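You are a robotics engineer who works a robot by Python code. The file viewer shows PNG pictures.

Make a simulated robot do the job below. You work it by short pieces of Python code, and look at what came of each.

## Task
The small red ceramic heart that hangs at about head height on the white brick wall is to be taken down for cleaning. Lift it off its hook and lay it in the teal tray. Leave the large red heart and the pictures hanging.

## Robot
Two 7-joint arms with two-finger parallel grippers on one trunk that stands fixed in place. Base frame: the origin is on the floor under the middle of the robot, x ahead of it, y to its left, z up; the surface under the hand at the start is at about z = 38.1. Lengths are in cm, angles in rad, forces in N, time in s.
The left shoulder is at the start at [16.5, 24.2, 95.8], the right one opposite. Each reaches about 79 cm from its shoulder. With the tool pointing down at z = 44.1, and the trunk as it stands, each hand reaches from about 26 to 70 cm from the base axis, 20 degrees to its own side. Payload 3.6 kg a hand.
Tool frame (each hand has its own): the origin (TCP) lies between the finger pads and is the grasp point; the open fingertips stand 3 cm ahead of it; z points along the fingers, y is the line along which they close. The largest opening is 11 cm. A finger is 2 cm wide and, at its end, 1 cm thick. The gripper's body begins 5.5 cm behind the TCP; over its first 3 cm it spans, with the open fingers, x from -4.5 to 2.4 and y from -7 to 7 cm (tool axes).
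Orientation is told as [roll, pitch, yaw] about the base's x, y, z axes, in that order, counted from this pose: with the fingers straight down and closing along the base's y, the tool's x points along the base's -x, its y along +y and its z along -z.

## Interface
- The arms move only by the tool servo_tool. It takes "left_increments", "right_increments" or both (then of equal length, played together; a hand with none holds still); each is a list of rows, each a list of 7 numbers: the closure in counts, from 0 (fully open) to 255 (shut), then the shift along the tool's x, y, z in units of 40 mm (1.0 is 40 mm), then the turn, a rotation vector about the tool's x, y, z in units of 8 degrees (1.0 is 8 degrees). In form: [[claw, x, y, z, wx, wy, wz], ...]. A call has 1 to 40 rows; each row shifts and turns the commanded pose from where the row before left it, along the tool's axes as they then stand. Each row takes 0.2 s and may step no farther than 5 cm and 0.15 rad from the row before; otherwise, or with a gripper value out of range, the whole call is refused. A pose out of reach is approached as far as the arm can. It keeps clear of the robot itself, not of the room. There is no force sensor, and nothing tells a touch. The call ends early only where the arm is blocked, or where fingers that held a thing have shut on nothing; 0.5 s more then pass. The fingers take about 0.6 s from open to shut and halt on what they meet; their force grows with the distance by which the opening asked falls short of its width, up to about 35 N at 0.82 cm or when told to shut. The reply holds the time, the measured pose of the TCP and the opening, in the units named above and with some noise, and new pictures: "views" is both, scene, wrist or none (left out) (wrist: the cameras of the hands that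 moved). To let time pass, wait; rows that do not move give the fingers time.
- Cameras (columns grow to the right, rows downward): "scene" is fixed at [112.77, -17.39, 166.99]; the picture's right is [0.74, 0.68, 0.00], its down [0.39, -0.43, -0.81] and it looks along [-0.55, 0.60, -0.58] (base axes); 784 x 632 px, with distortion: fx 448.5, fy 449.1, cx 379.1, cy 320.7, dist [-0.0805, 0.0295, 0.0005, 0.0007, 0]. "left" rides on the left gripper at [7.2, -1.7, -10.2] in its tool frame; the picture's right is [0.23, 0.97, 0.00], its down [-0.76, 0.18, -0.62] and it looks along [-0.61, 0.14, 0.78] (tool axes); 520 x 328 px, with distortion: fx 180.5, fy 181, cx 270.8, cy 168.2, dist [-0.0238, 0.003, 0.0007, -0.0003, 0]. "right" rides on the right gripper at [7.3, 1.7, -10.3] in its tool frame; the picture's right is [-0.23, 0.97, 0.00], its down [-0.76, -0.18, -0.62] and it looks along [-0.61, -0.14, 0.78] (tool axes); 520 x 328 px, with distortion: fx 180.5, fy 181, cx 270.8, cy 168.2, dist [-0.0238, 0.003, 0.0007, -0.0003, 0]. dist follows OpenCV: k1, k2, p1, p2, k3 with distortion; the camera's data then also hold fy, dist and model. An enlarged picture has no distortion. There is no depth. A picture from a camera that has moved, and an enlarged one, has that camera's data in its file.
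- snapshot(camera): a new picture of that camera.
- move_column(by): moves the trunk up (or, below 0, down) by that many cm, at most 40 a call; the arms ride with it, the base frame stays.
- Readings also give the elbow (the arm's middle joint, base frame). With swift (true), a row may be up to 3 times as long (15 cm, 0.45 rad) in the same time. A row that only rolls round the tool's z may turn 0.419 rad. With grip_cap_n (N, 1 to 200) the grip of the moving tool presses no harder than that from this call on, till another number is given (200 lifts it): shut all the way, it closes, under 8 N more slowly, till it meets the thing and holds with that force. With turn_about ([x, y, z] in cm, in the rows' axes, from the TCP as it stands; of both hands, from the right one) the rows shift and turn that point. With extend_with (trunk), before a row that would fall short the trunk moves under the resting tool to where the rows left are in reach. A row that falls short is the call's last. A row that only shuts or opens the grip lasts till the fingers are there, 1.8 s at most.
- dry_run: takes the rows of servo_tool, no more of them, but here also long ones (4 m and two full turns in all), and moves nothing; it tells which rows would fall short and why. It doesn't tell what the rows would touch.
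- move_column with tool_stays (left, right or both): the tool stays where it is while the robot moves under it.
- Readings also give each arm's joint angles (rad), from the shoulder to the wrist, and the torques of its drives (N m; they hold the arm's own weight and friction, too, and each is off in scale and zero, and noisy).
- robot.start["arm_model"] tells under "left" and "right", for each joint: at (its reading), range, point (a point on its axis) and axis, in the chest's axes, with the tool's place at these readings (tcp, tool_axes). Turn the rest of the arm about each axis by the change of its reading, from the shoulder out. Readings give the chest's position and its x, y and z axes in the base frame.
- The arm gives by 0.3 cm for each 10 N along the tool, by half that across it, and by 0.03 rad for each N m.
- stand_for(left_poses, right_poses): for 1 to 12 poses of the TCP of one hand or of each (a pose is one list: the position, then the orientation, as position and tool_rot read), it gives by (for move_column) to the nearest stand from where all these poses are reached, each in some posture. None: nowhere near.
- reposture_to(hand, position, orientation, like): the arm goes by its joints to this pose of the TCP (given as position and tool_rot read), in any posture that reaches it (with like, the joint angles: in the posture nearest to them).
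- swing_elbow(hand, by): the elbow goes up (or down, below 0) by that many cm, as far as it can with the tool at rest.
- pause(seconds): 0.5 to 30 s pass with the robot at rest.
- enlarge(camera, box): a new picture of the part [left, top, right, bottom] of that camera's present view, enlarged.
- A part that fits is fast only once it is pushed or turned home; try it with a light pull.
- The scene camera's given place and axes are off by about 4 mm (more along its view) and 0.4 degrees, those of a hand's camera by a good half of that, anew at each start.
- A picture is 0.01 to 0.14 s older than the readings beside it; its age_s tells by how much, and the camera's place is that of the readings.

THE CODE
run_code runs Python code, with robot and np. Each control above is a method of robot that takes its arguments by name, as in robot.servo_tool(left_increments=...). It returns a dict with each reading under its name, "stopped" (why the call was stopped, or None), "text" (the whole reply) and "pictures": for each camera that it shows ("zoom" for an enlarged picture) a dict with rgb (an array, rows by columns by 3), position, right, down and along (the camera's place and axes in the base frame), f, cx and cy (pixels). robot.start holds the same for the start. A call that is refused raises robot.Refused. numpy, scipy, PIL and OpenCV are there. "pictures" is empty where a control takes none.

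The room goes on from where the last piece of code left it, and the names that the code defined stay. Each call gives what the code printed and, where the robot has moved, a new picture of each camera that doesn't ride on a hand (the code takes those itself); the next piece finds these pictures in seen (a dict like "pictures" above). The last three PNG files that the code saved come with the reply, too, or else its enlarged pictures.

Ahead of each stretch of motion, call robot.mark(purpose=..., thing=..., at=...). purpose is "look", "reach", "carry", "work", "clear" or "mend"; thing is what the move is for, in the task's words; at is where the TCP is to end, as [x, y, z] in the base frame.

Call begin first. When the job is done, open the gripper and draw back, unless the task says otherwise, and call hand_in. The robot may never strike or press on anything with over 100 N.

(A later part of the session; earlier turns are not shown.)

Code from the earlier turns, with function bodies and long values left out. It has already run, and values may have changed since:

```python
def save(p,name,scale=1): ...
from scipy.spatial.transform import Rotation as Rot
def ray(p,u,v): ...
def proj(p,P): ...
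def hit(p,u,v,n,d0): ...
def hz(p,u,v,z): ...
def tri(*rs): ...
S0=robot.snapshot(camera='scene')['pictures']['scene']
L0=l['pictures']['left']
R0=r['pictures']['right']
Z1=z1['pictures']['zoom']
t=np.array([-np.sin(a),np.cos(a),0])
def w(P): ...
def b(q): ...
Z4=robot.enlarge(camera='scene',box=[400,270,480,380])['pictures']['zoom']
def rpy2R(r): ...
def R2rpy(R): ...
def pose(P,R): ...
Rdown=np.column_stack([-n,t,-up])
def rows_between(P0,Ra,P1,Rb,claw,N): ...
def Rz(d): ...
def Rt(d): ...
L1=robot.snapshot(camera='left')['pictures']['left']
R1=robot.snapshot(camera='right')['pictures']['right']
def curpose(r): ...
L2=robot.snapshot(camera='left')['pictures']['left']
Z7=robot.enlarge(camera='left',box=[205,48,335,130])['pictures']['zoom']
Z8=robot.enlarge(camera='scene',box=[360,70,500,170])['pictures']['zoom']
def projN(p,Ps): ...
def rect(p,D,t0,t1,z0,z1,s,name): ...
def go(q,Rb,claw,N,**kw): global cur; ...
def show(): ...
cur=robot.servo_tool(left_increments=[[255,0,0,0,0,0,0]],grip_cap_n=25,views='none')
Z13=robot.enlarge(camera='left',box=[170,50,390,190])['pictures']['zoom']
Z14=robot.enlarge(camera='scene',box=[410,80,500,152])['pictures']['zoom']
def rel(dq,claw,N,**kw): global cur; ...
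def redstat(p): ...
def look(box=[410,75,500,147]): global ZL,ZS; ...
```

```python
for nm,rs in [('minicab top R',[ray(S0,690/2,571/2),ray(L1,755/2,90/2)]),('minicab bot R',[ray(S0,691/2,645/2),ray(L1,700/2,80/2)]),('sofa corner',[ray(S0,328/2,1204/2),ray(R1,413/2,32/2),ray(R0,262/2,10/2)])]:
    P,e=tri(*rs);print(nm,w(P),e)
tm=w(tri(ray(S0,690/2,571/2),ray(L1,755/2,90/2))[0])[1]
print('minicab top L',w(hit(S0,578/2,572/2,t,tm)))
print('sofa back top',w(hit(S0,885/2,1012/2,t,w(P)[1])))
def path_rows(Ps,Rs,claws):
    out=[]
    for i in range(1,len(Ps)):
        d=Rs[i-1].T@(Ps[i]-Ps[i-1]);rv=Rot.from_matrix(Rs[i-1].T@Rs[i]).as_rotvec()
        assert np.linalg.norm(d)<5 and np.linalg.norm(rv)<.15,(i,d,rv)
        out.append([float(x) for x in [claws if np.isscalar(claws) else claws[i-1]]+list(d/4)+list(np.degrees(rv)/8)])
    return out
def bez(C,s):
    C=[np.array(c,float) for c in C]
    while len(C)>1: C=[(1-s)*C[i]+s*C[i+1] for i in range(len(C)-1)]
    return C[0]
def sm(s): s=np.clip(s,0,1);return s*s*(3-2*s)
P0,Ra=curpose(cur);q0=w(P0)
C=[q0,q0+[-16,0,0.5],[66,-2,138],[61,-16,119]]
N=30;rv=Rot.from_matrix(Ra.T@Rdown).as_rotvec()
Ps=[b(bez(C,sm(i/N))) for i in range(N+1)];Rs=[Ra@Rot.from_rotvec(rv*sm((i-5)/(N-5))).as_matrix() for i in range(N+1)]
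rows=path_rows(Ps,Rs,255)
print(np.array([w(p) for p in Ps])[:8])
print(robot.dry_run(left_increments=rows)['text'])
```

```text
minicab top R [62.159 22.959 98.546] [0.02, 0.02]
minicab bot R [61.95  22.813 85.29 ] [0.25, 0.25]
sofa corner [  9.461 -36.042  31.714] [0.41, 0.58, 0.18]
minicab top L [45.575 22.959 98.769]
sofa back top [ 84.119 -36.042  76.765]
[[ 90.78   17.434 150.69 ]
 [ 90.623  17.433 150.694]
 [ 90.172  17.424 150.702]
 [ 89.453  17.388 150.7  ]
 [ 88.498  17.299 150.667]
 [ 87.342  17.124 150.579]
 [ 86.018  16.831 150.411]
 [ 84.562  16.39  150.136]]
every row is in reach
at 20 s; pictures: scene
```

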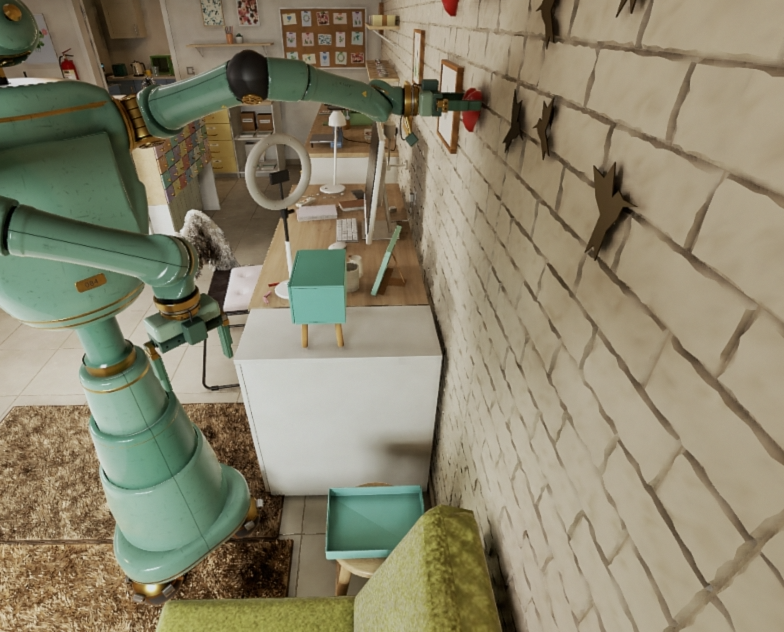

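```python
robot.mark(purpose='carry',thing='small red ceramic heart',at=[float(x) for x in b([68,-20.3,47])])
cur=robot.servo_tool(left_increments=rows,views='none');show();print(cur['text']);print('elbow',w(cur['left_elbow']))
look([430,80,520,152])
L4=robot.snapshot(camera='left')['pictures']['left'];save(L4,'l.png',2)
```

```text
stopped None t 26.8 w [ 60.982 -16.231 118.87 ] gap 9.86 
 q [1.71, -0.316, 2.208, 1.145, 0.819, 1.286, 2.875] 
 tq [26.14, -0.52, -4.6, -2.87, 0.13, -0.05, -0.07] 
 [[-1.0, -0.004, 0.005], [-0.004, 1.0, 0.0], [-0.005, -0.0, -1.0]]
time: 26.8
left_position: [54.79, 31.31, 118.87]
left_tool_rot: [0.0, -0.005, 0.783]
left_finger_gap: 9.86
left_joint angles: [1.71, -0.316, 2.208, 1.145, 0.819, 1.286, 2.875]
left_joint torques: [26.14, -0.52, -4.6, -2.87, 0.13, -0.05, -0.07]
left_elbow: [32.55, 16.72, 149.17]
right_position: [49.1, 4.62, 117.24]
right_tool_rot: [0.004, 0.0, -0.002]
right_finger_gap: 11.02
right_joint angles: [1.592, -0.147, -2.082, 0.958, -1.637, 1.372, -2.496]
right_joint torques: [18.14, 0.63, 5.78, 0.63, 0.22, -0.08, -0.05]
right_elbow: [33.05, -17.01, 145.72]
left joints allow a turn about the tool's z of: [5.934, -0.175]
trunk travel left (down, up): [-57.9, 18.4]
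chest position: [0.43, -0.01, 147.79]
chest axes: [[0.9999, 0.0, -0.0102], [0.0, 1.0, -0.0003], [0.0102, 0.0003, 0.9999]]
elbow [ 34.907 -10.98  149.17 ]
(np.int64(37671), np.float64(237.1), np.float64(176.4), np.int64(33), np.int64(281)) (np.int64(32497), np.float64(240.9), np.float64(179.9), np.int64(22), np.int64(276))
at 27 s; pictures: scene, z11.png, z12.png, l.png
```

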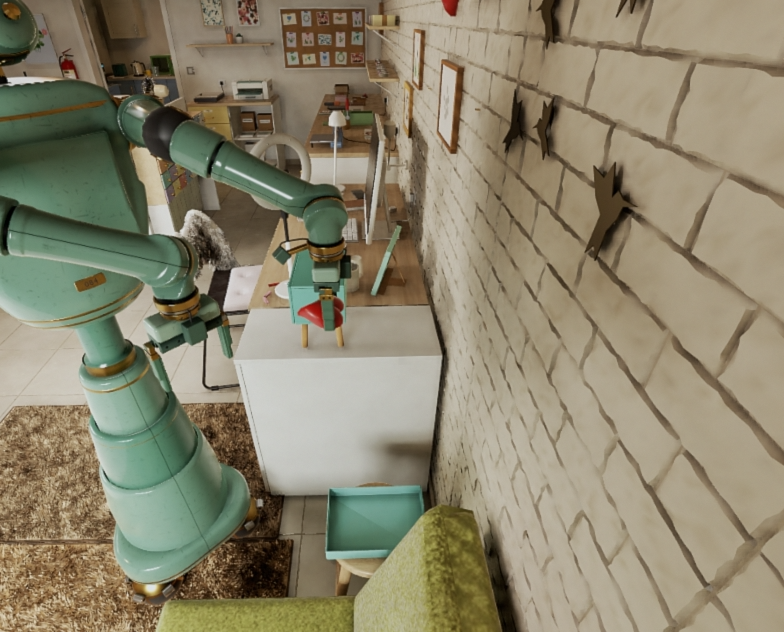

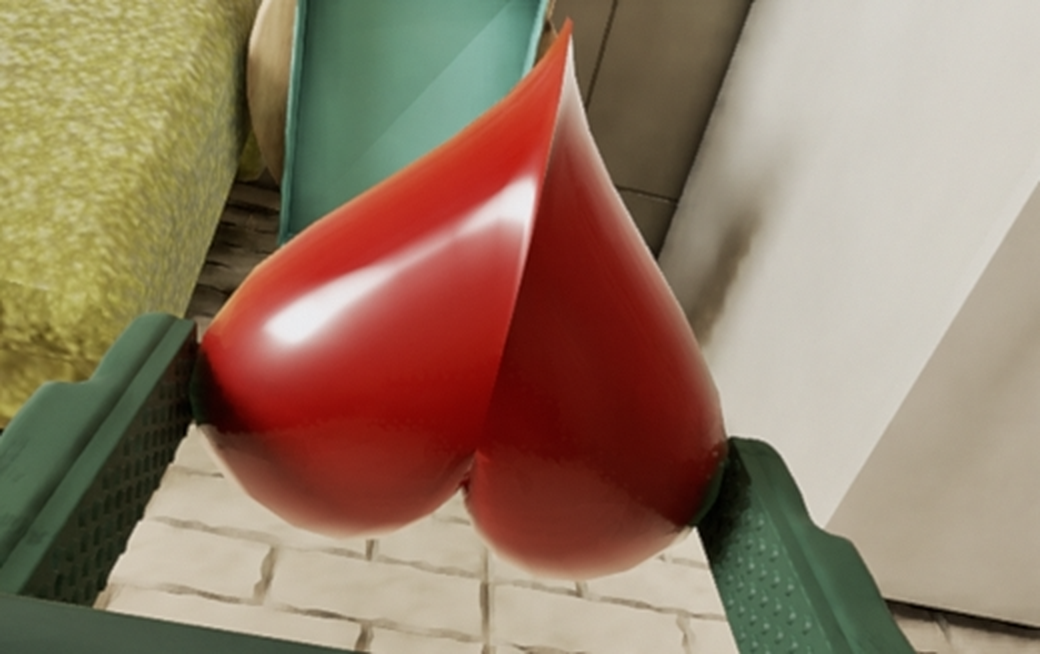

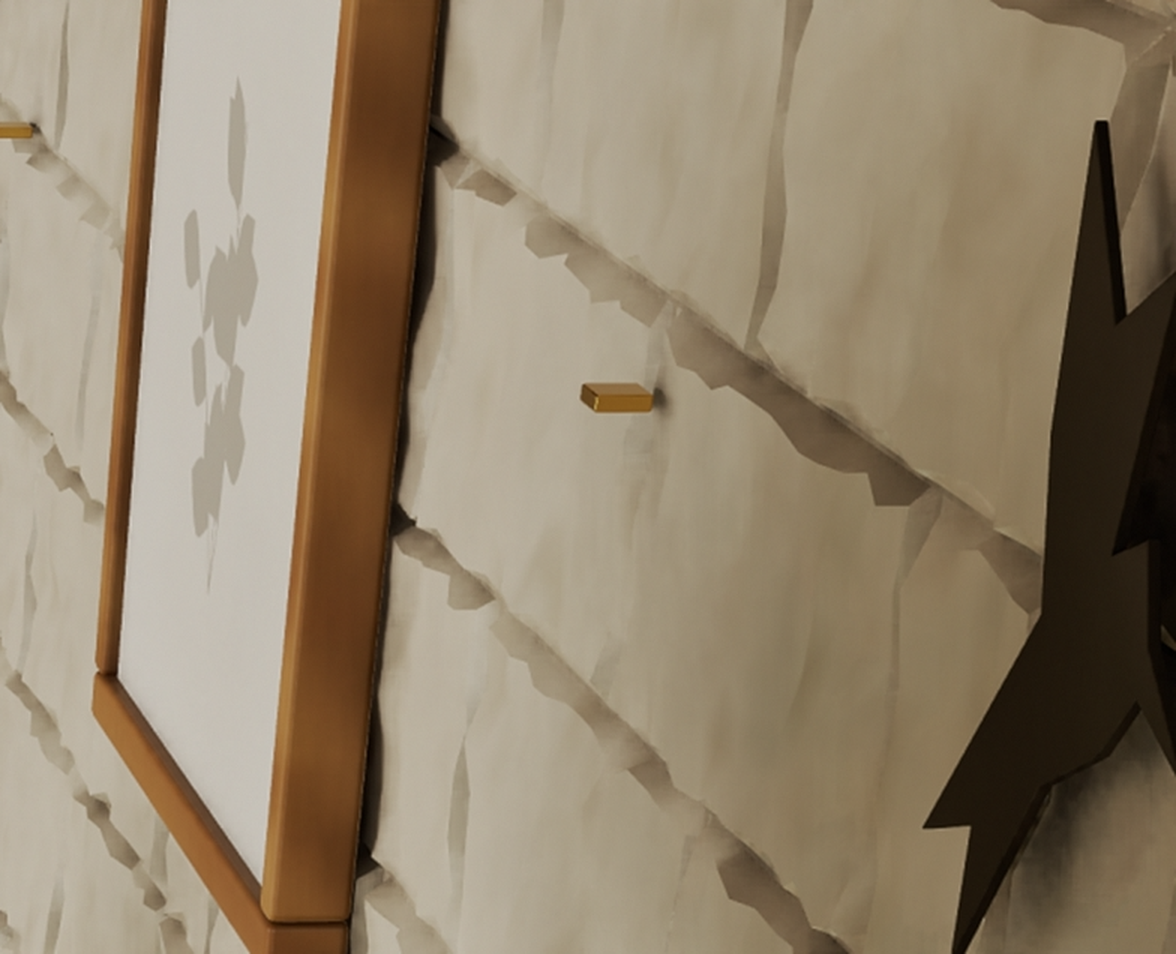

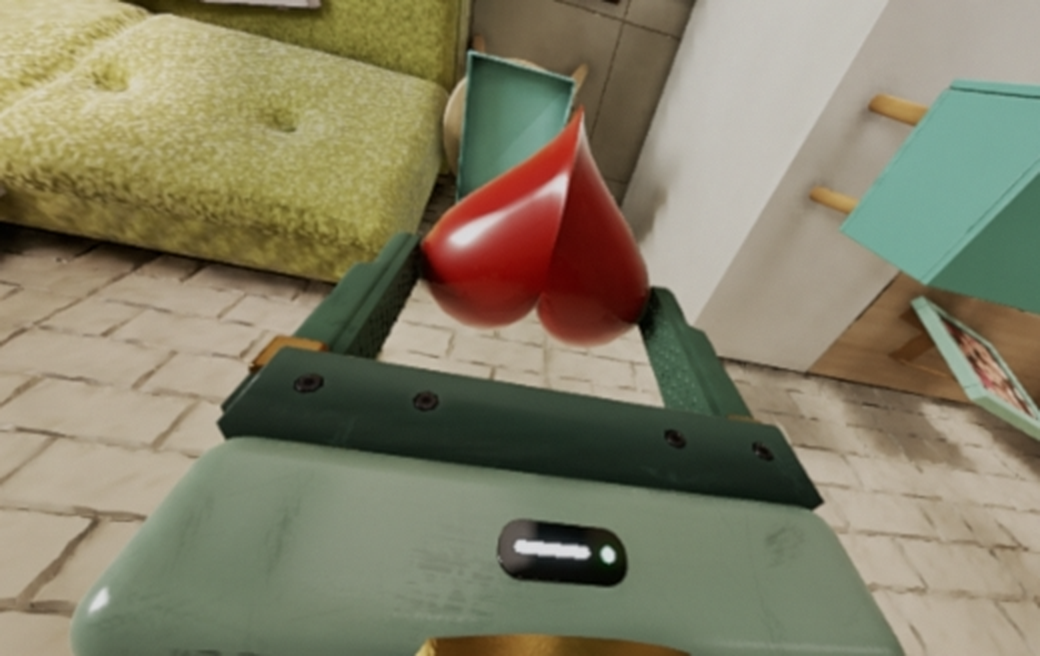

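```python
robot.mark(purpose='carry',thing='small red ceramic heart',at=[float(x) for x in b([68,-20.3,47])])
cur=robot.move_column(by=-40);show();print(cur['text'])
if cur['stopped'] is None and abs(cur['left_position'][2]-78.9)<1.5:
    cur=robot.move_column(by=-14);show();print(cur['text'])
look([280,400,460,580])
L5=robot.snapshot(camera='left')['pictures']['left'];save(L5,'l.png',2)
R5=robot.snapshot(camera='right')['pictures']['right'];save(R5,'r.png',2)
```

```text
stopped None t 32.6 w [ 61.102 -16.11   78.8  ] gap 9.86 
 q [2.218, -0.403, 2.417, 1.682, 0.953, 1.026, 2.641] 
 tq [21.35, 0.98, -5.04, -3.02, -0.09, 0.04, -0.04] 
 [[-1.0, -0.001, 0.001], [-0.001, 1.0, -0.002], [-0.001, -0.002, -1.0]]
time: 32.6
left_position: [54.79, 31.48, 78.8]
left_tool_rot: [-0.002, -0.001, 0.78]
left_finger_gap: 9.86
left_joint angles: [2.218, -0.403, 2.417, 1.682, 0.953, 1.026, 2.641]
left_joint torques: [21.35, 0.98, -5.04, -3.02, -0.09, 0.04, -0.04]
left_elbow: [40.28, 13.71, 114.26]
right_position: [49.05, 4.6, 77.46]
right_tool_rot: [0.002, 0.001, -0.002]
right_finger_gap: 11.02
right_joint angles: [1.95, -0.023, -2.046, 1.485, -1.78, 1.302, -2.058]
right_joint torques: [15.4, 1.21, 6.86, 1.19, 0.27, -0.19, -0.08]
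right_elbow: [42.92, -20.78, 107.84]
trunk travel left (down, up): [-17.9, 58.4]
chest position: [10.01, 0.04, 107.63]
chest axes: [[0.9607, 0.0, -0.2775], [0.0, 1.0, -0.0001], [0.2775, 0.0001, 0.9607]]
stopped None t 34.8 w [ 61.053 -16.188  65.02 ] gap 9.86 
 q [2.553, -0.401, 2.532, 1.974, 1.098, 0.866, 2.466] 
 tq [19.46, 0.76, -4.0, -2.16, -0.04, -0.03, -0.05] 
 [[-1.0, -0.006, 0.0], [-0.006, 1.0, 0.0], [0.0, 0.0, -1.0]]
time: 34.8
left_position: [54.81, 31.39, 65.02]
left_tool_rot: [0.0, 0.0, 0.785]
left_finger_gap: 9.86
left_joint angles: [2.553, -0.401, 2.532, 1.974, 1.098, 0.866, 2.466]
left_joint torques: [19.46, 0.76, -4.0, -2.16, -0.04, -0.03, -0.05]
left_elbow: [45.3, 13.38, 103.65]
right_position: [49.0, 4.42, 63.32]
right_tool_rot: [0.004, 0.0, -0.002]
right_finger_gap: 11.02
right_joint angles: [2.176, -0.005, -2.032, 1.742, -1.878, 1.288, -1.794]
right_joint torques: [14.24, 1.08, 7.1, 1.93, 0.26, -0.19, -0.06]
right_elbow: [49.28, -21.17, 94.25]
trunk travel left (down, up): [-3.9, 72.4]
chest position: [16.64, -0.1, 93.6]
chest axes: [[0.8863, 0.0, -0.4631], [0.0, 1.0, -0.0001], [0.4631, 0.0001, 0.8863]]
(np.int64(37671), np.float64(237.1), np.float64(176.4), np.int64(33), np.int64(281)) (np.int64(30575), np.float64(232.9), np.float64(182.8), np.int64(11), np.int64(276))
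at 35 s; pictures: scene, z12.png, l.png, r.png
```

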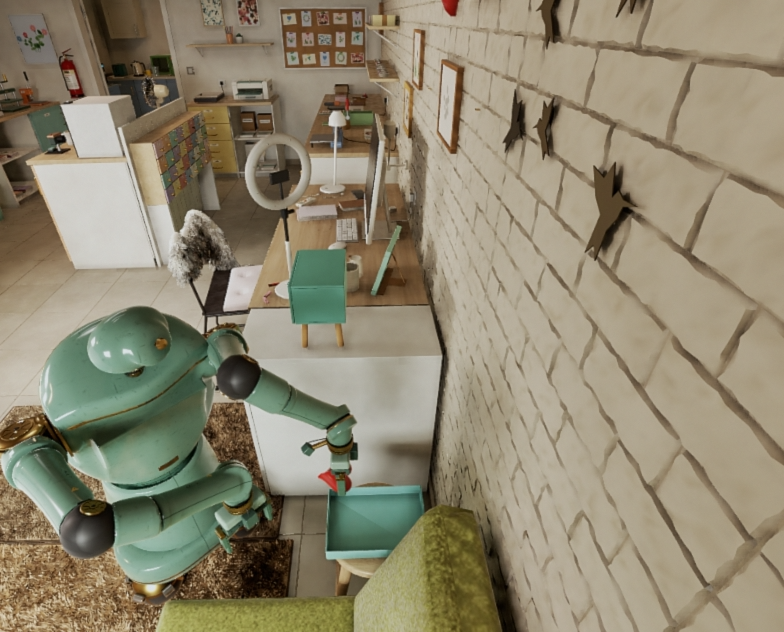

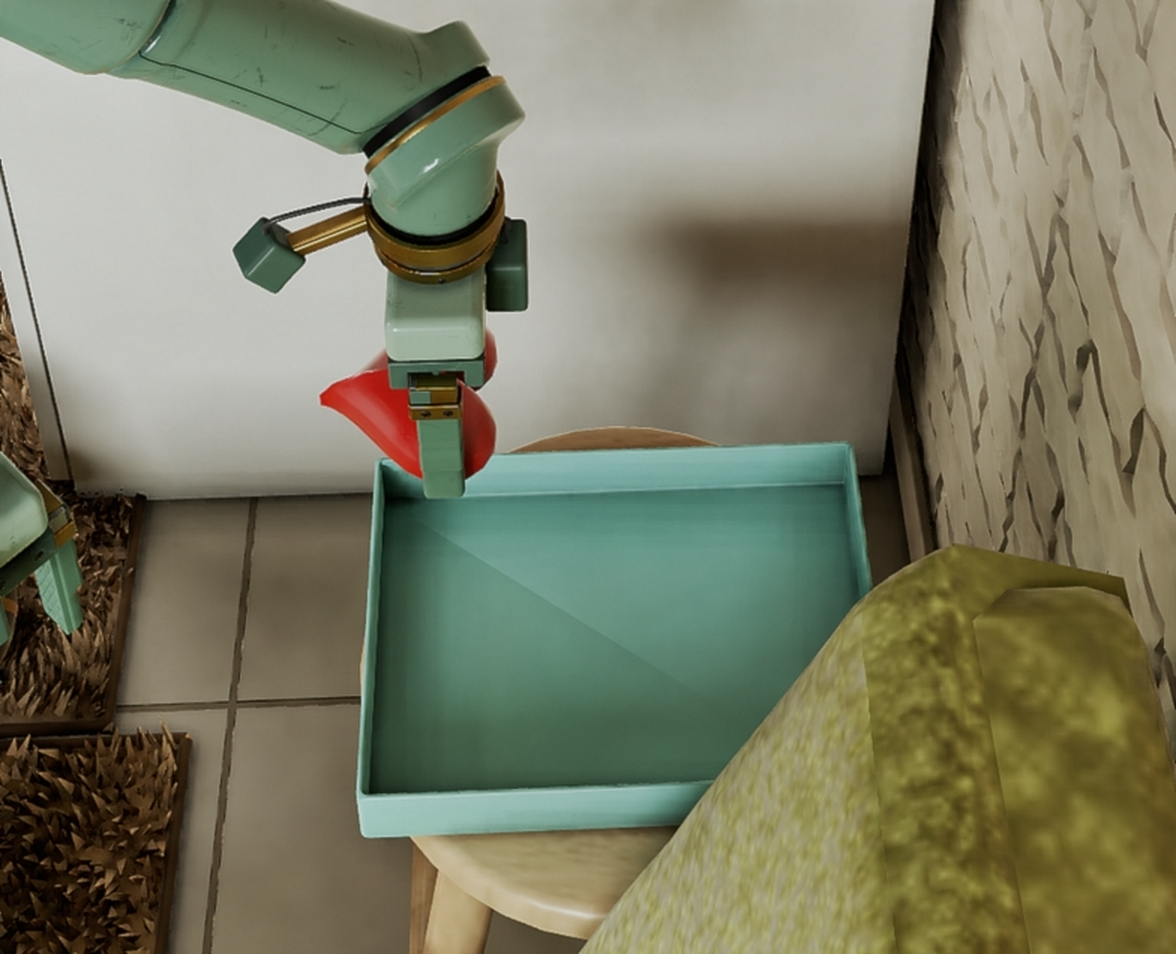

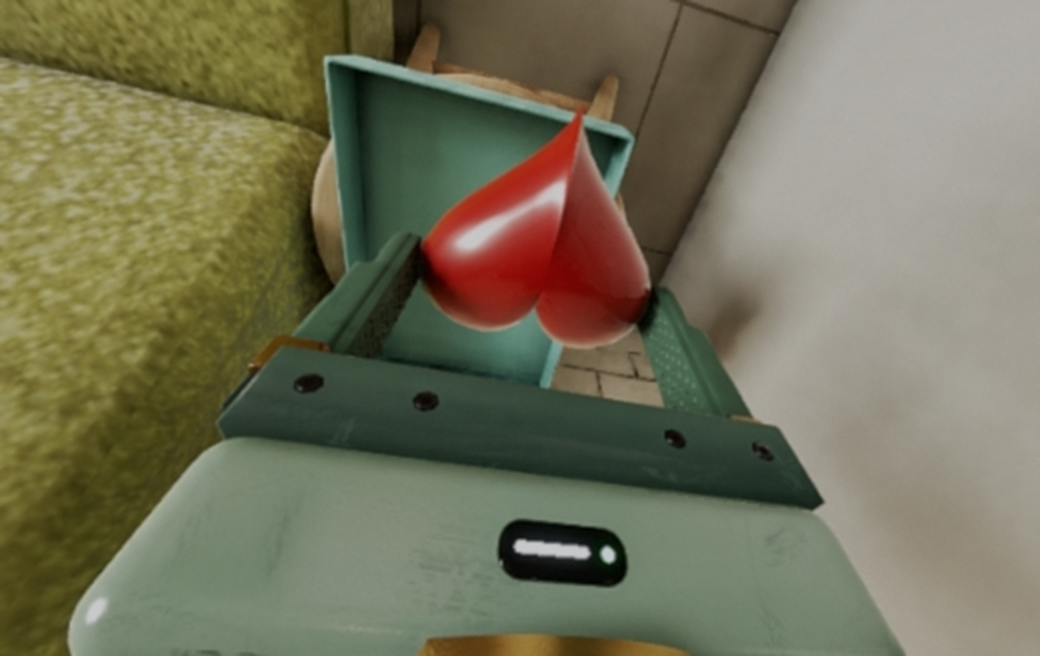

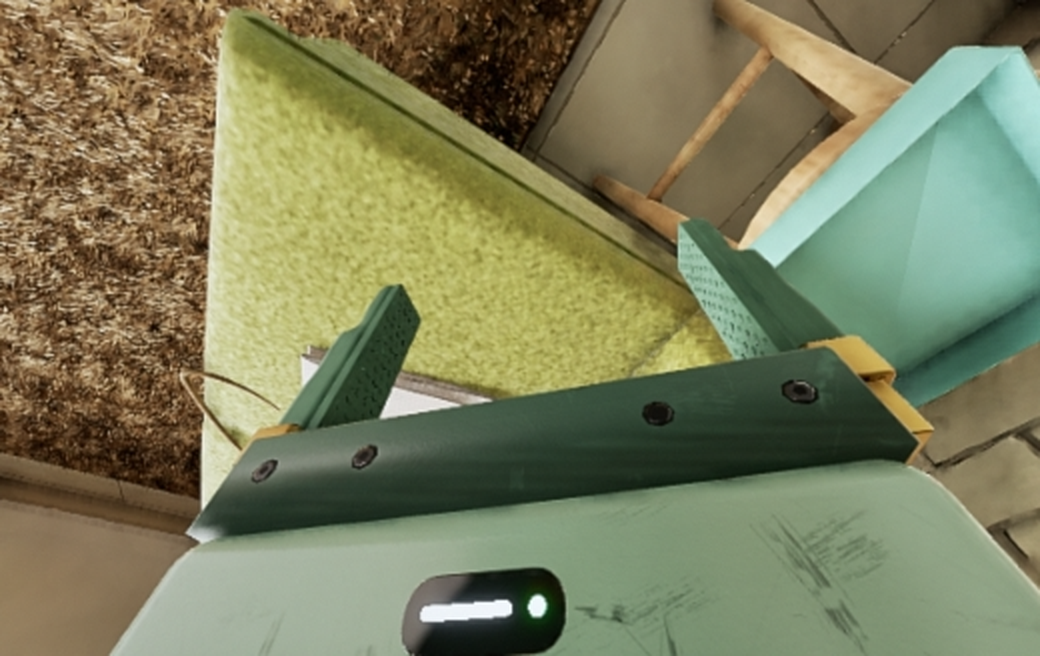

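```python
ZS5=ZS
A1=robot.enlarge(camera='left',box=[150,10,330,124])['pictures']['zoom'];save(A1,'a1.png',3)
A2=robot.enlarge(camera='right',box=[420,10,520,73])['pictures']['zoom'];save(A2,'a2.png',2)
A3=robot.enlarge(camera='scene',box=[310,465,435,566])['pictures']['zoom'];save(A3,'a3.png',2)
P5,Rm5=curpose(cur)
```

```text
at 35 s; pictures: a1.png, a2.png, a3.png
```

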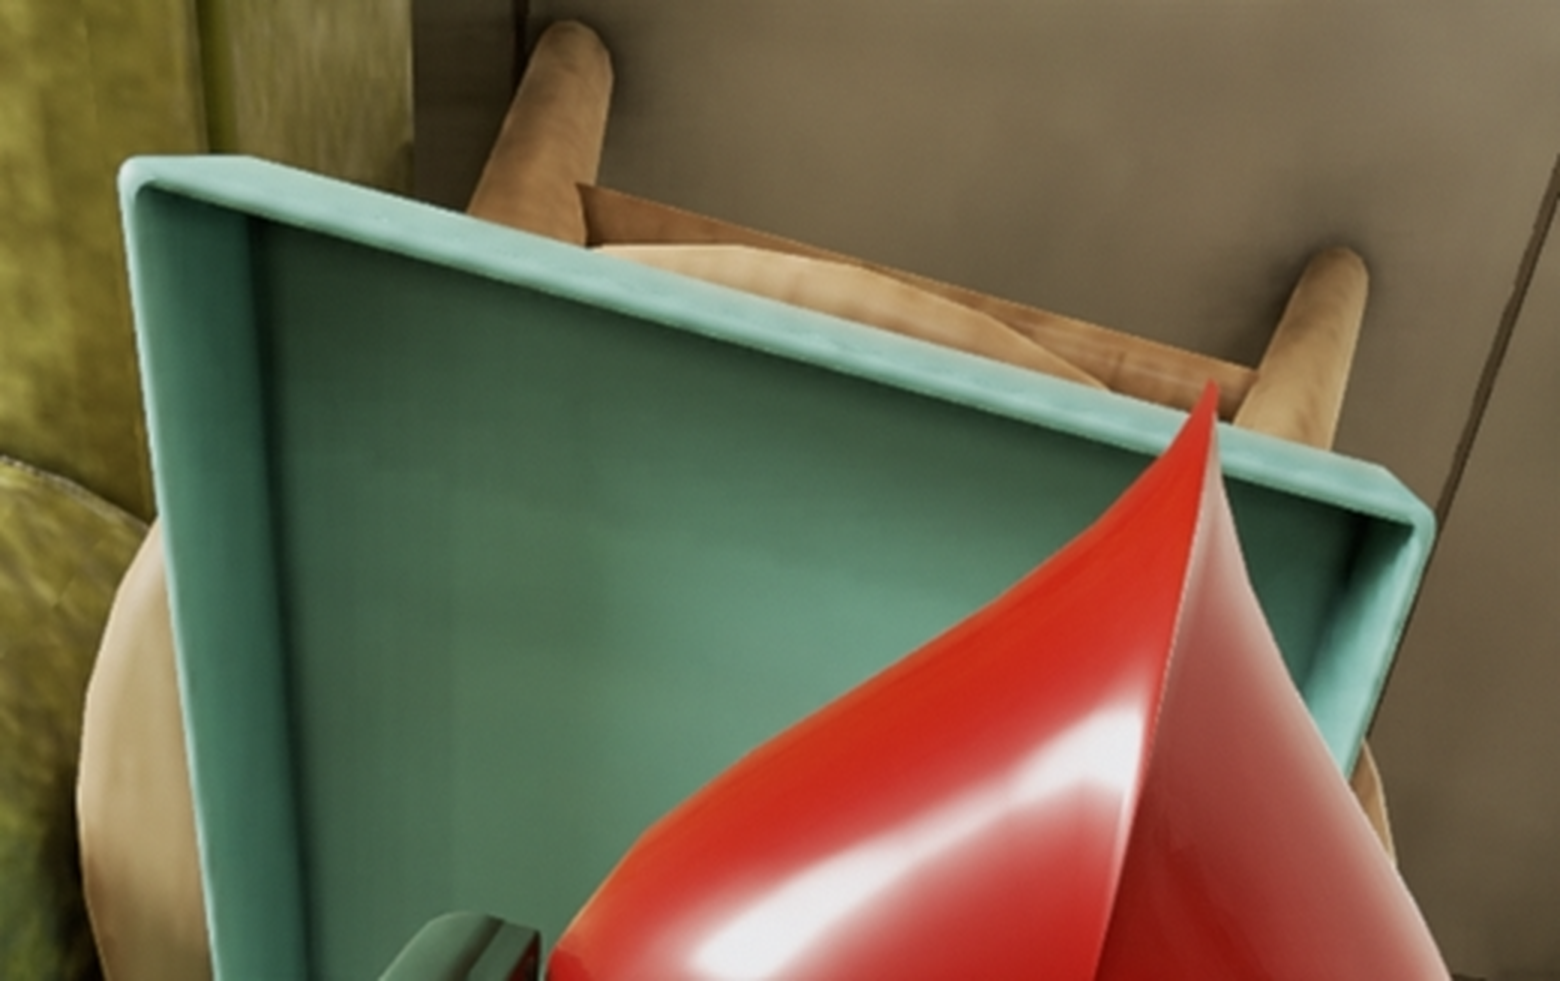

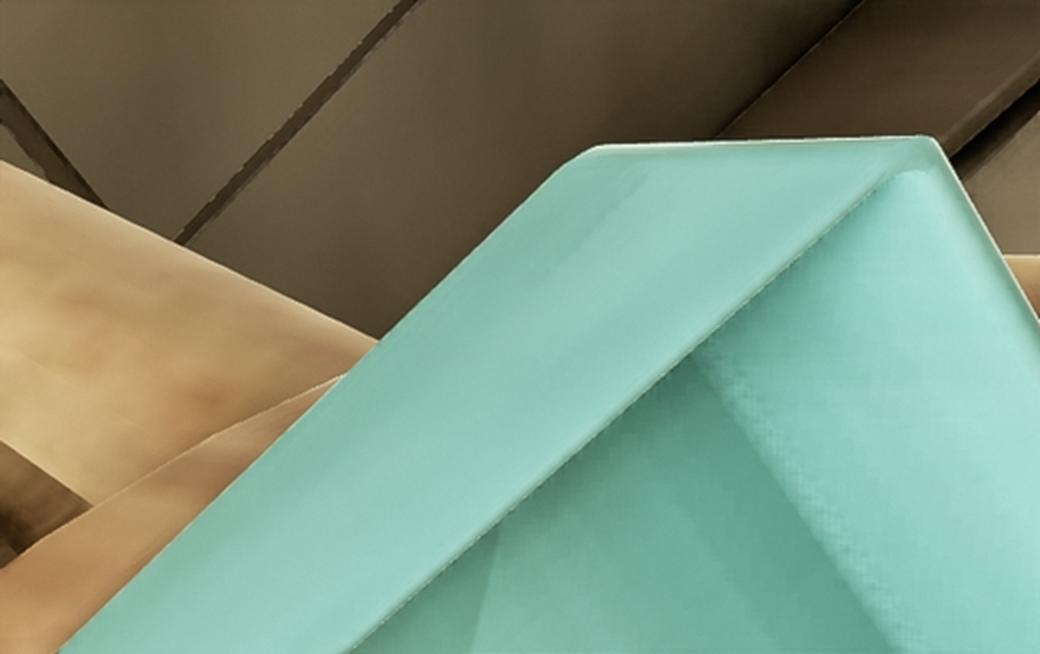

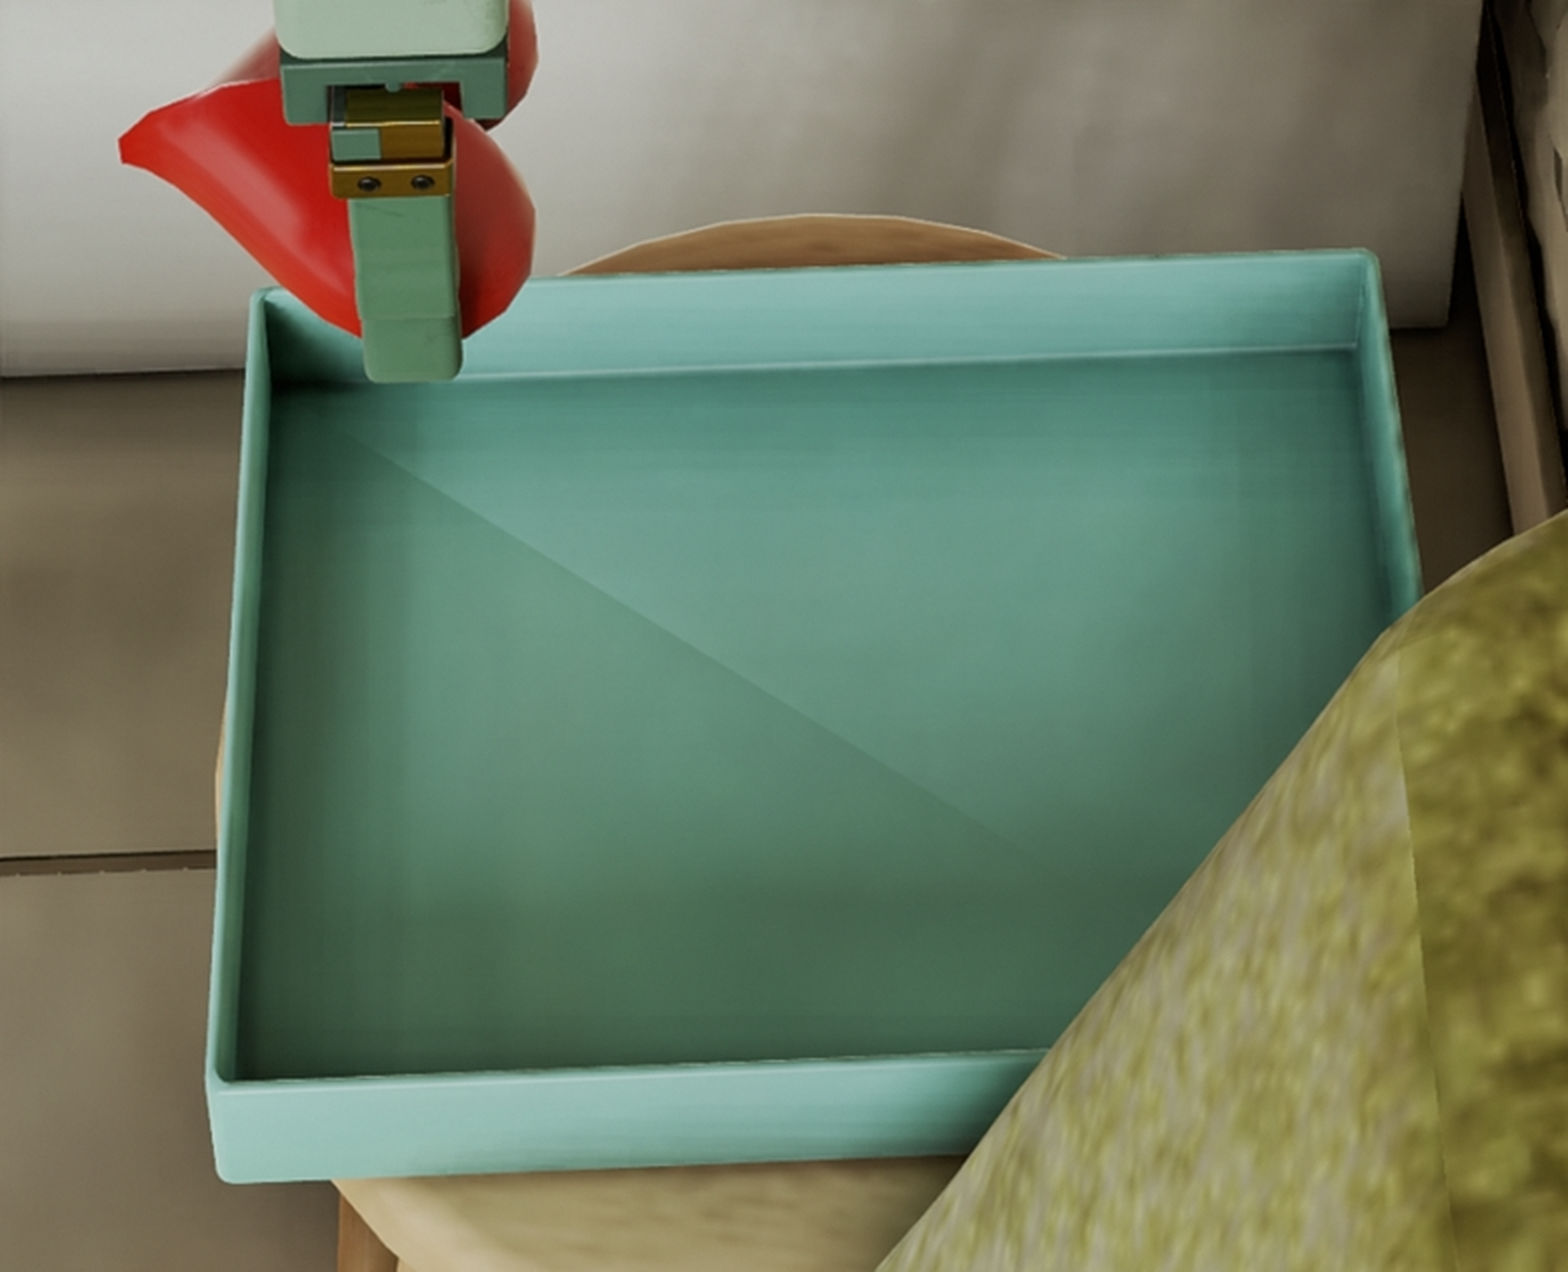

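```python
from scipy.optimize import least_squares
def adj(p,x):
    M=np.column_stack([p['right'],p['down'],p['along']]);M2=M@Rot.from_rotvec(x[3:]).as_matrix()
    q=dict(p);q['position']=p['position']+M@x[:3];q['right'],q['down'],q['along']=M2.T;return q
pts={
'FL':[(0,A3,257/2,291/2,.4),(1,A1,1428/3,518/3,.5),(2,A2,922/2,150/2,.5),(1,L0,422/2,223/2,1),(2,R0,956/2,48/2,1),(1,L1,480/2,140/2,1),(2,R1,688/2,50/2,1),(1,L4,574/2,81/2,1)],
'NL':[(0,A3,212/2,1087/2,.4),(1,A1,129/3,169/3,.5),(1,L1,413/2,190/2,1),(2,R1,617/2,152/2,1),(1,L4,469/2,52/2,1)],
'FR':[(0,A3,1372/2,253/2,.4),(1,L0,548/2,368/2,1.5),(1,L1,544/2,241/2,1),(2,R1,790/2,143/2,1)],
'cab':[(0,Z4,404,494,.5),(1,L0,935/2,547/2,1),(1,L1,708/2,259/2,1)],
'tip':[(0,Z1,362,501,.3),(1,Z7,603/2,42/2,.5)],
'frb':[(0,Z1,206,596,.5),(1,L2,917/2,41/2,1)],
'bt':[(0,Z1,604,189,.5),(1,L2,221/2,217/2,1)],
'bb':[(0,Z1,535,588,.5),(1,L2,180/2,60/2,1)],
}
Pa=np.array([42.28,65.53,147.84]);Ra_=rpy2R([-0.725,-1.563,1.505])
known=[(0,Z8,542/2,484/2,.4,Pa+Ra_@[-1,5.5,3]),(0,Z8,591/2,704/2,.4,Pa+Ra_@[1,-6.4,3]),
(0,A3,413/2,381/2,.6,P5+Rm5@[0,-5.85,3]),
(1,L2,670/2,288/2,.7,Pa+Ra_@[.95,5.45,3]),(1,L2,648/2,321/2,.7,Pa+Ra_@[-.95,5.45,3]),(1,L2,406/2,232/2,.7,Pa+Ra_@[.95,-5.45,3]),(1,L2,406/2,274/2,.7,Pa+Ra_@[-.95,-5.45,3])]
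names=list(pts)
x0=np.concatenate([np.zeros(18)]+[tri(*[ray(p,u,v) for c,p,u,v,s in pts[k]])[0] for k in names])
def res(x):
    r=[]
    def one(c,p,u,v,s,X):
        sc=p['f']/(448.5 if c==0 else 180.5)
        r.extend((proj(adj(p,x[6*c:6*c+6]),X)-[u,v])/sc/s)
    for i,k in enumerate(names):
        for o in pts[k]: one(*o,x[18+3*i:21+3*i])
    for o in known: one(*o)
    r.extend(x[:6]/[.4,.4,.7,.007,.007,.007]);r.extend(x[6:12]/([.25]*3+[.0045]*3));r.extend(x[12:18]/([.25]*3+[.0045]*3))
    r.extend([(x[20]-x[23])/.03,(x[20]-x[26])/.03])
    return np.array(r)
sol=least_squares(res,x0);X=sol.x;print(sol.cost,len(sol.fun),X[:18].reshape(3,6))
sd=np.sqrt(np.diag(np.linalg.inv(sol.jac.T@sol.jac)))
for i,k in enumerate(names): print(k,w(X[18+3*i:21+3*i]),sd[18+3*i:21+3*i])
A3c=adj(A3,X[:6]);FR=w(X[24:27]);NL=w(X[21:24]);FL=w(X[18:21])
print('floor FR',w(hit(A3c,1356/2,348/2,t,FR[1]-.15)),'outer bottom NL',w(hit(A3c,222/2,1184/2,t,NL[1]-.15)))
print('outer bottom FL',w(hit(adj(A2,X[12:18]),585/2,147/2,t,FL[1]+.1)),'floor',w(hit(adj(A2,X[12:18]),890/2,650/2,t,FL[1]-.15)))
P0,Ra=curpose(cur);q0=w(P0)
C=[q0,[66,-19.5,63],[69,-20.3,58],[69,-20.3,48]]
N=14;rv=Rot.from_matrix(Ra.T@Rdown).as_rotvec()
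Ps=[b(bez(C,sm(i/N))) for i in range(N+1)];Rs=[Ra@Rot.from_rotvec(rv*sm(i/N)).as_matrix() for i in range(N+1)]
rows=path_rows(Ps,Rs,255)
print(robot.dry_run(left_increments=rows+[[255,0,0,.3,0,0,0]]*3)['text'])
```

```text
64.70076848052592 90 [[ 0.106 -0.253 -0.4    0.004  0.001 -0.007]
 [ 0.173 -0.18  -0.345 -0.002  0.003  0.   ]
 [-0.144 -0.151  0.776 -0.003  0.005  0.004]]
FL [ 56.494 -10.584  48.056] [0.071 0.082 0.159]
NL [ 56.673 -30.486  48.067] [0.09  0.072 0.159]
FR [ 84.217 -10.328  48.047] [0.149 0.155 0.161]
cab [93.079 19.95  74.11 ] [0.151 0.226 0.172]
tip [ 94.906  17.261 142.712] [0.081 0.106 0.059]
frb [ 92.934  36.928 134.086] [0.115 0.311 0.103]
bt [ 94.547  -7.895 156.687] [0.143 0.149 0.095]
bb [ 94.561  -7.463 145.743] [0.141 0.126 0.099]
floor FR [ 84.152 -10.478  44.267] outer bottom NL [ 56.591 -30.636  44.448]
outer bottom FL [ 56.51  -10.484  43.939] floor [ 67.116 -10.734  44.121]
every row is in reach
at 35 s; pictures: scene
```

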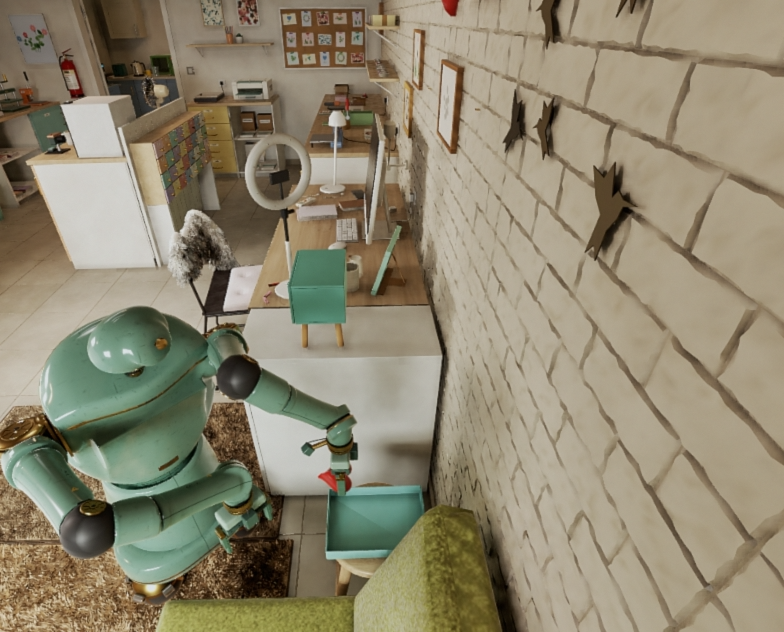

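```python
C=[q0,[66,-19.7,63],[68.5,-20.4,58],[68.5,-20.4,48.3]]
Ps=[b(bez(C,sm(i/N))) for i in range(N+1)]
rows=path_rows(Ps,Rs,255)
robot.mark(purpose='carry',thing='small red ceramic heart',at=[float(x) for x in b([68.5,-20.4,47.5])])
cur=robot.servo_tool(left_increments=rows,views='none');show()
look([310,450,435,566]);ZLa,ZSa=ZL,ZS
L6=robot.snapshot(camera='left');print(L6['text']);L6=L6['pictures']['left']
A4=robot.enlarge(camera='right',box=[370,70,520,200])['pictures']['zoom'];save(A4,'a4.png',2)
```

```text
stopped None t 37.9 w [ 68.496 -20.321  48.53 ] gap 9.86 
 q [1.923, -0.274, 2.293, 1.251, 1.196, 0.951, 2.686] 
 tq [18.16, -0.56, -3.02, -1.87, 0.31, -0.45, 0.01] 
 [[-1.0, 0.004, 0.002], [0.004, 1.0, -0.007], [-0.002, -0.007, -1.0]]
(np.int64(37671), np.float64(237.1), np.float64(176.4), np.int64(33), np.int64(281)) (np.int64(28511), np.float64(229.3), np.float64(184.1), np.int64(27), np.int64(277))
taken
at 38 s; pictures: scene, z11.png, z12.png, a4.png
```

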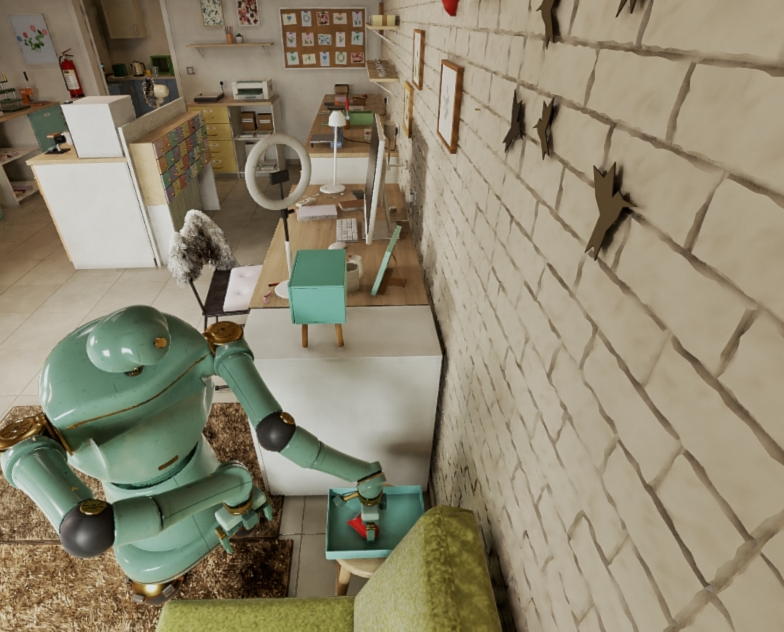

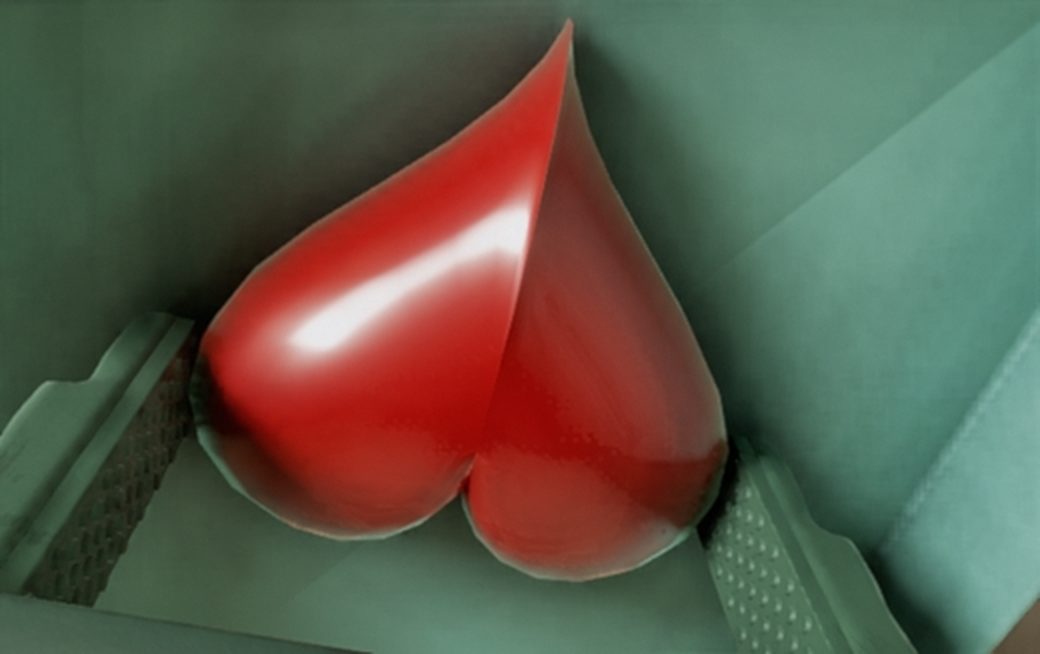

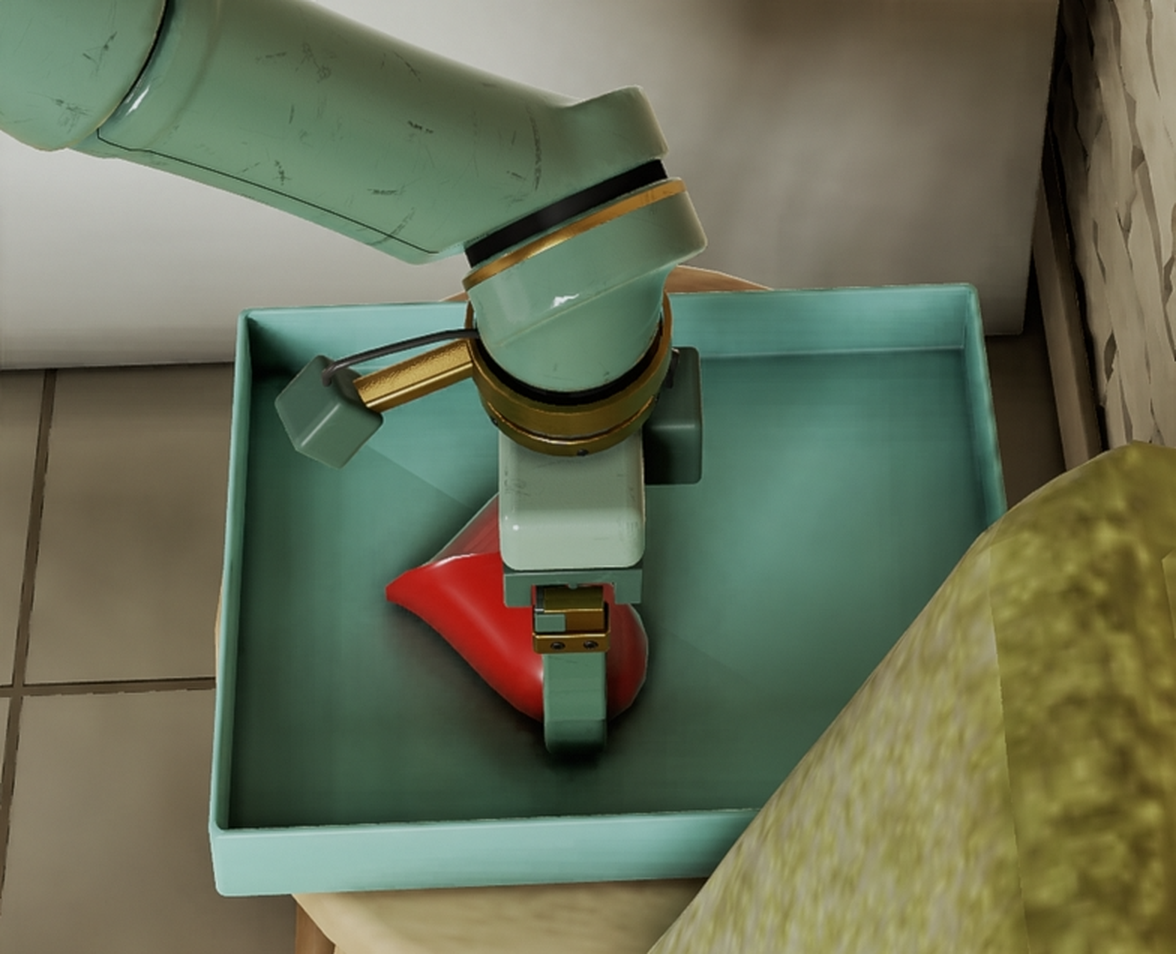

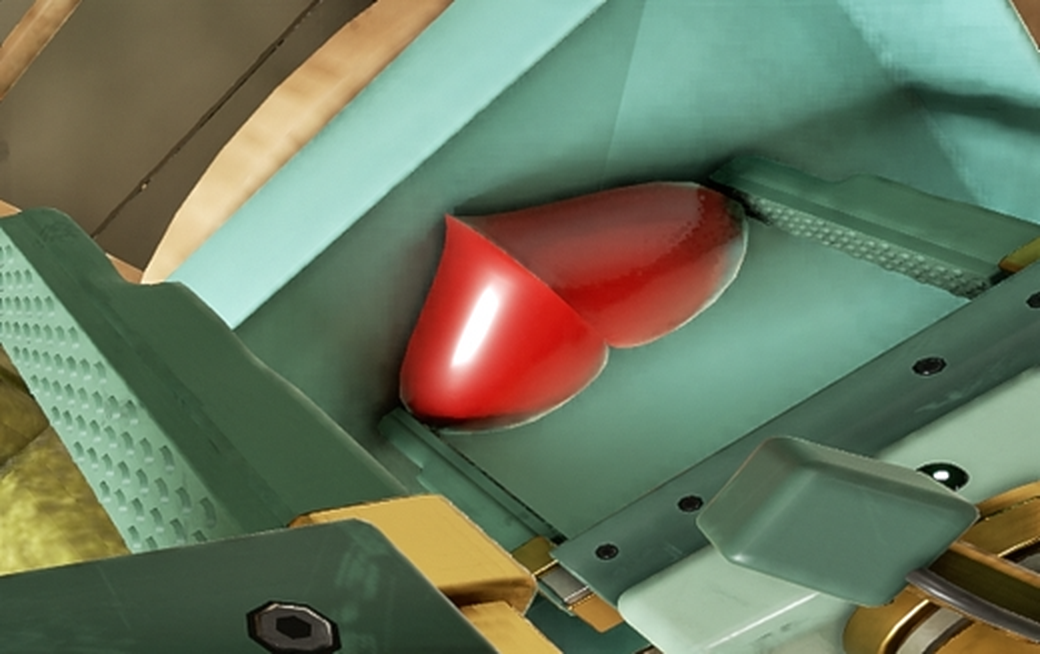

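```python
ZLc=adj(ZLa,X[6:12]);A4c=adj(A4,X[12:18]);A2c=adj(A2,X[12:18]);ZSc=adj(ZSa,X[:6])
for z in (44,44.5,45,45.5):
    s1=w(hz(A3c,350/2,440/2,z));s2=w(hz(A3c,1000/2,838/2,z));d=(s2-s1)/np.linalg.norm(s2-s1)
    off=lambda p,u,v: round(float(np.cross(d,w(hz(p,u/2,v/2,z))-s1)[2]),2)
    print(z,'diag L',off(ZLc,1036,25),off(ZLc,730,260),'R',off(A4c,645,5),off(A4c,607,165),'edge L',w(hz(ZLc,1036/2,312/2,z))[1].round(2),w(hz(ZLc,890/2,535/2,z))[1].round(2),'S',w(hz(A3c,800/2,368/2,z))[1].round(2),'R',w(hz(A2c,890/2,650/2,z))[1].round(2))
print('tip front',w(tri(ray(ZLc,570/2,18/2),ray(ZSc,386/1.5,586/1.5),ray(A4c,448/2,232/2))[0]))
print('tip back',w(tri(ray(ZSc,388/1.5,600/1.5),ray(A4c,447/2,214/2))[0]))
am=robot.start['arm_model']['left']
def fk(q):
    pts=np.array(am['point']+[am['tcp']],float);ax=np.array(am['axis'],float)
    for i in range(7):
        Rr=Rot.from_rotvec(ax[i]*(q[i]-am['at'][i])).as_matrix()
        pts[i+1:]=(pts[i+1:]-pts[i])@Rr.T+pts[i];ax[i+1:]=ax[i+1:]@Rr.T
    return pts,ax
D=[([1.477,-0.304,1.262,2.367,0.705,2.683,0.084],[14.67,1.2,-4.66,2.17,0,-.03,-.04],.4073,0),
([1.052,-0.3,1.075,1.941,0.852,2.697,0.59],[18.76,.63,-5.16,3.33,-.11,-.04,-.06],.0356,0),
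([1.124,-0.014,1.173,1.957,2.803,1.262,1.813],[17.89,2.63,-5.83,3.17,.86,-.24,-.02],.01,0),
([1.374,0.201,1.279,1.367,2.876,0.894,1.744],[20.06,1.53,-6.12,2.68,.71,-.1,-.04],.01,0),
([1.92,0.337,1.972,1.121,2.889,0.703,0.852],[19.69,-4.08,-5.02,-4.57,.52,.49,-.02],.01,0),
([1.948,0.3,1.939,1.182,2.843,0.724,0.892],[20.44,-3.95,-5.75,-4.9,.92,.62,-.06],.01,1),
([1.71,-0.316,2.208,1.145,0.819,1.286,2.875],[26.14,-.52,-4.6,-2.87,.13,-.05,-.07],.01,1),
([2.218,-0.403,2.417,1.682,0.953,1.026,2.641],[21.35,.98,-5.04,-3.02,-.09,.04,-.04],.2775,1),
([2.553,-0.401,2.532,1.974,1.098,0.866,2.466],[19.46,.76,-4,-2.16,-.04,-.03,-.05],.4631,1)]
def reg(q,s,h):
    pts,ax=fk(q);g=np.array([s,0,-np.sqrt(1-s*s)]);cols=[]
    for k,last,f in [(3,3,1),(5,5,1),(6,6,1),(7,7,1),(7,7,h)]:
        cols.append([-f*ax[j]@np.cross(pts[k]-pts[j],g)/100 if j<last else 0 for j in range(7)])
    return np.array(cols).T
Am=np.vstack([reg(q,s,h) for q,tq,s,h in D]);y=np.concatenate([d[1] for d in D]);m=np.linalg.lstsq(Am,y,rcond=None)[0]
print(m);print((y-Am@m).reshape(-1,7))
def touch():
    G=reg(cur['left_joint angles'],cur['chest axes'][2][0],1);r=np.array(cur['left_joint torques'])-G@m
    print('resid',r,'per N',G[:,4],'up force',-(r@G[:,4])/(G[:,4]@G[:,4]))
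touch()
```

```text
44 diag L 0.28 0.22 R 0.08 0.09 edge L -10.32 -10.22 S -10.45 R -10.67
44.5 diag L 0.29 0.24 R -0.11 -0.1 edge L -10.71 -10.6 S -10.78 R -10.93
45 diag L 0.31 0.25 R -0.29 -0.29 edge L -11.09 -10.99 S -11.11 R -11.18
45.5 diag L 0.32 0.27 R -0.48 -0.47 edge L -11.48 -11.38 S -11.44 R -11.43
tip front [ 61.996 -20.478  45.377]
tip back [ 62.038 -20.35   44.54 ]
[   44.072  6682.961 -9389.538  2724.001     2.797]
[[-1.169  0.88   0.619  0.565 -0.356 -0.284 -0.04 ]
 [ 0.676  0.363  0.592  0.983 -0.48  -0.274 -0.061]
 [-0.271 -0.276  0.341  0.846 -0.124 -0.086 -0.041]
 [ 0.063 -0.737  0.503  0.766 -0.19  -0.002 -0.062]
 [ 0.434  0.401  0.57  -1.287  0.014 -0.154 -0.041]
 [-0.176  1.197  0.914 -0.958  0.097 -0.287 -0.082]
 [ 1.833 -0.776  1.107 -0.385 -0.158  0.028 -0.07 ]
 [-0.193 -0.166  0.669 -0.836 -0.386  0.094 -0.04 ]
 [-0.179 -0.792  1.061 -0.415 -0.327  0.005 -0.05 ]]
resid [-4.548 -0.443  2.226 -0.604  0.024 -0.393  0.012] per N [ 0.447  0.012 -0.211 -0.05   0.001  0.    -0.   ] up force 10.03529317680308
at 38 s; pictures: none, as the robot has not moved
```

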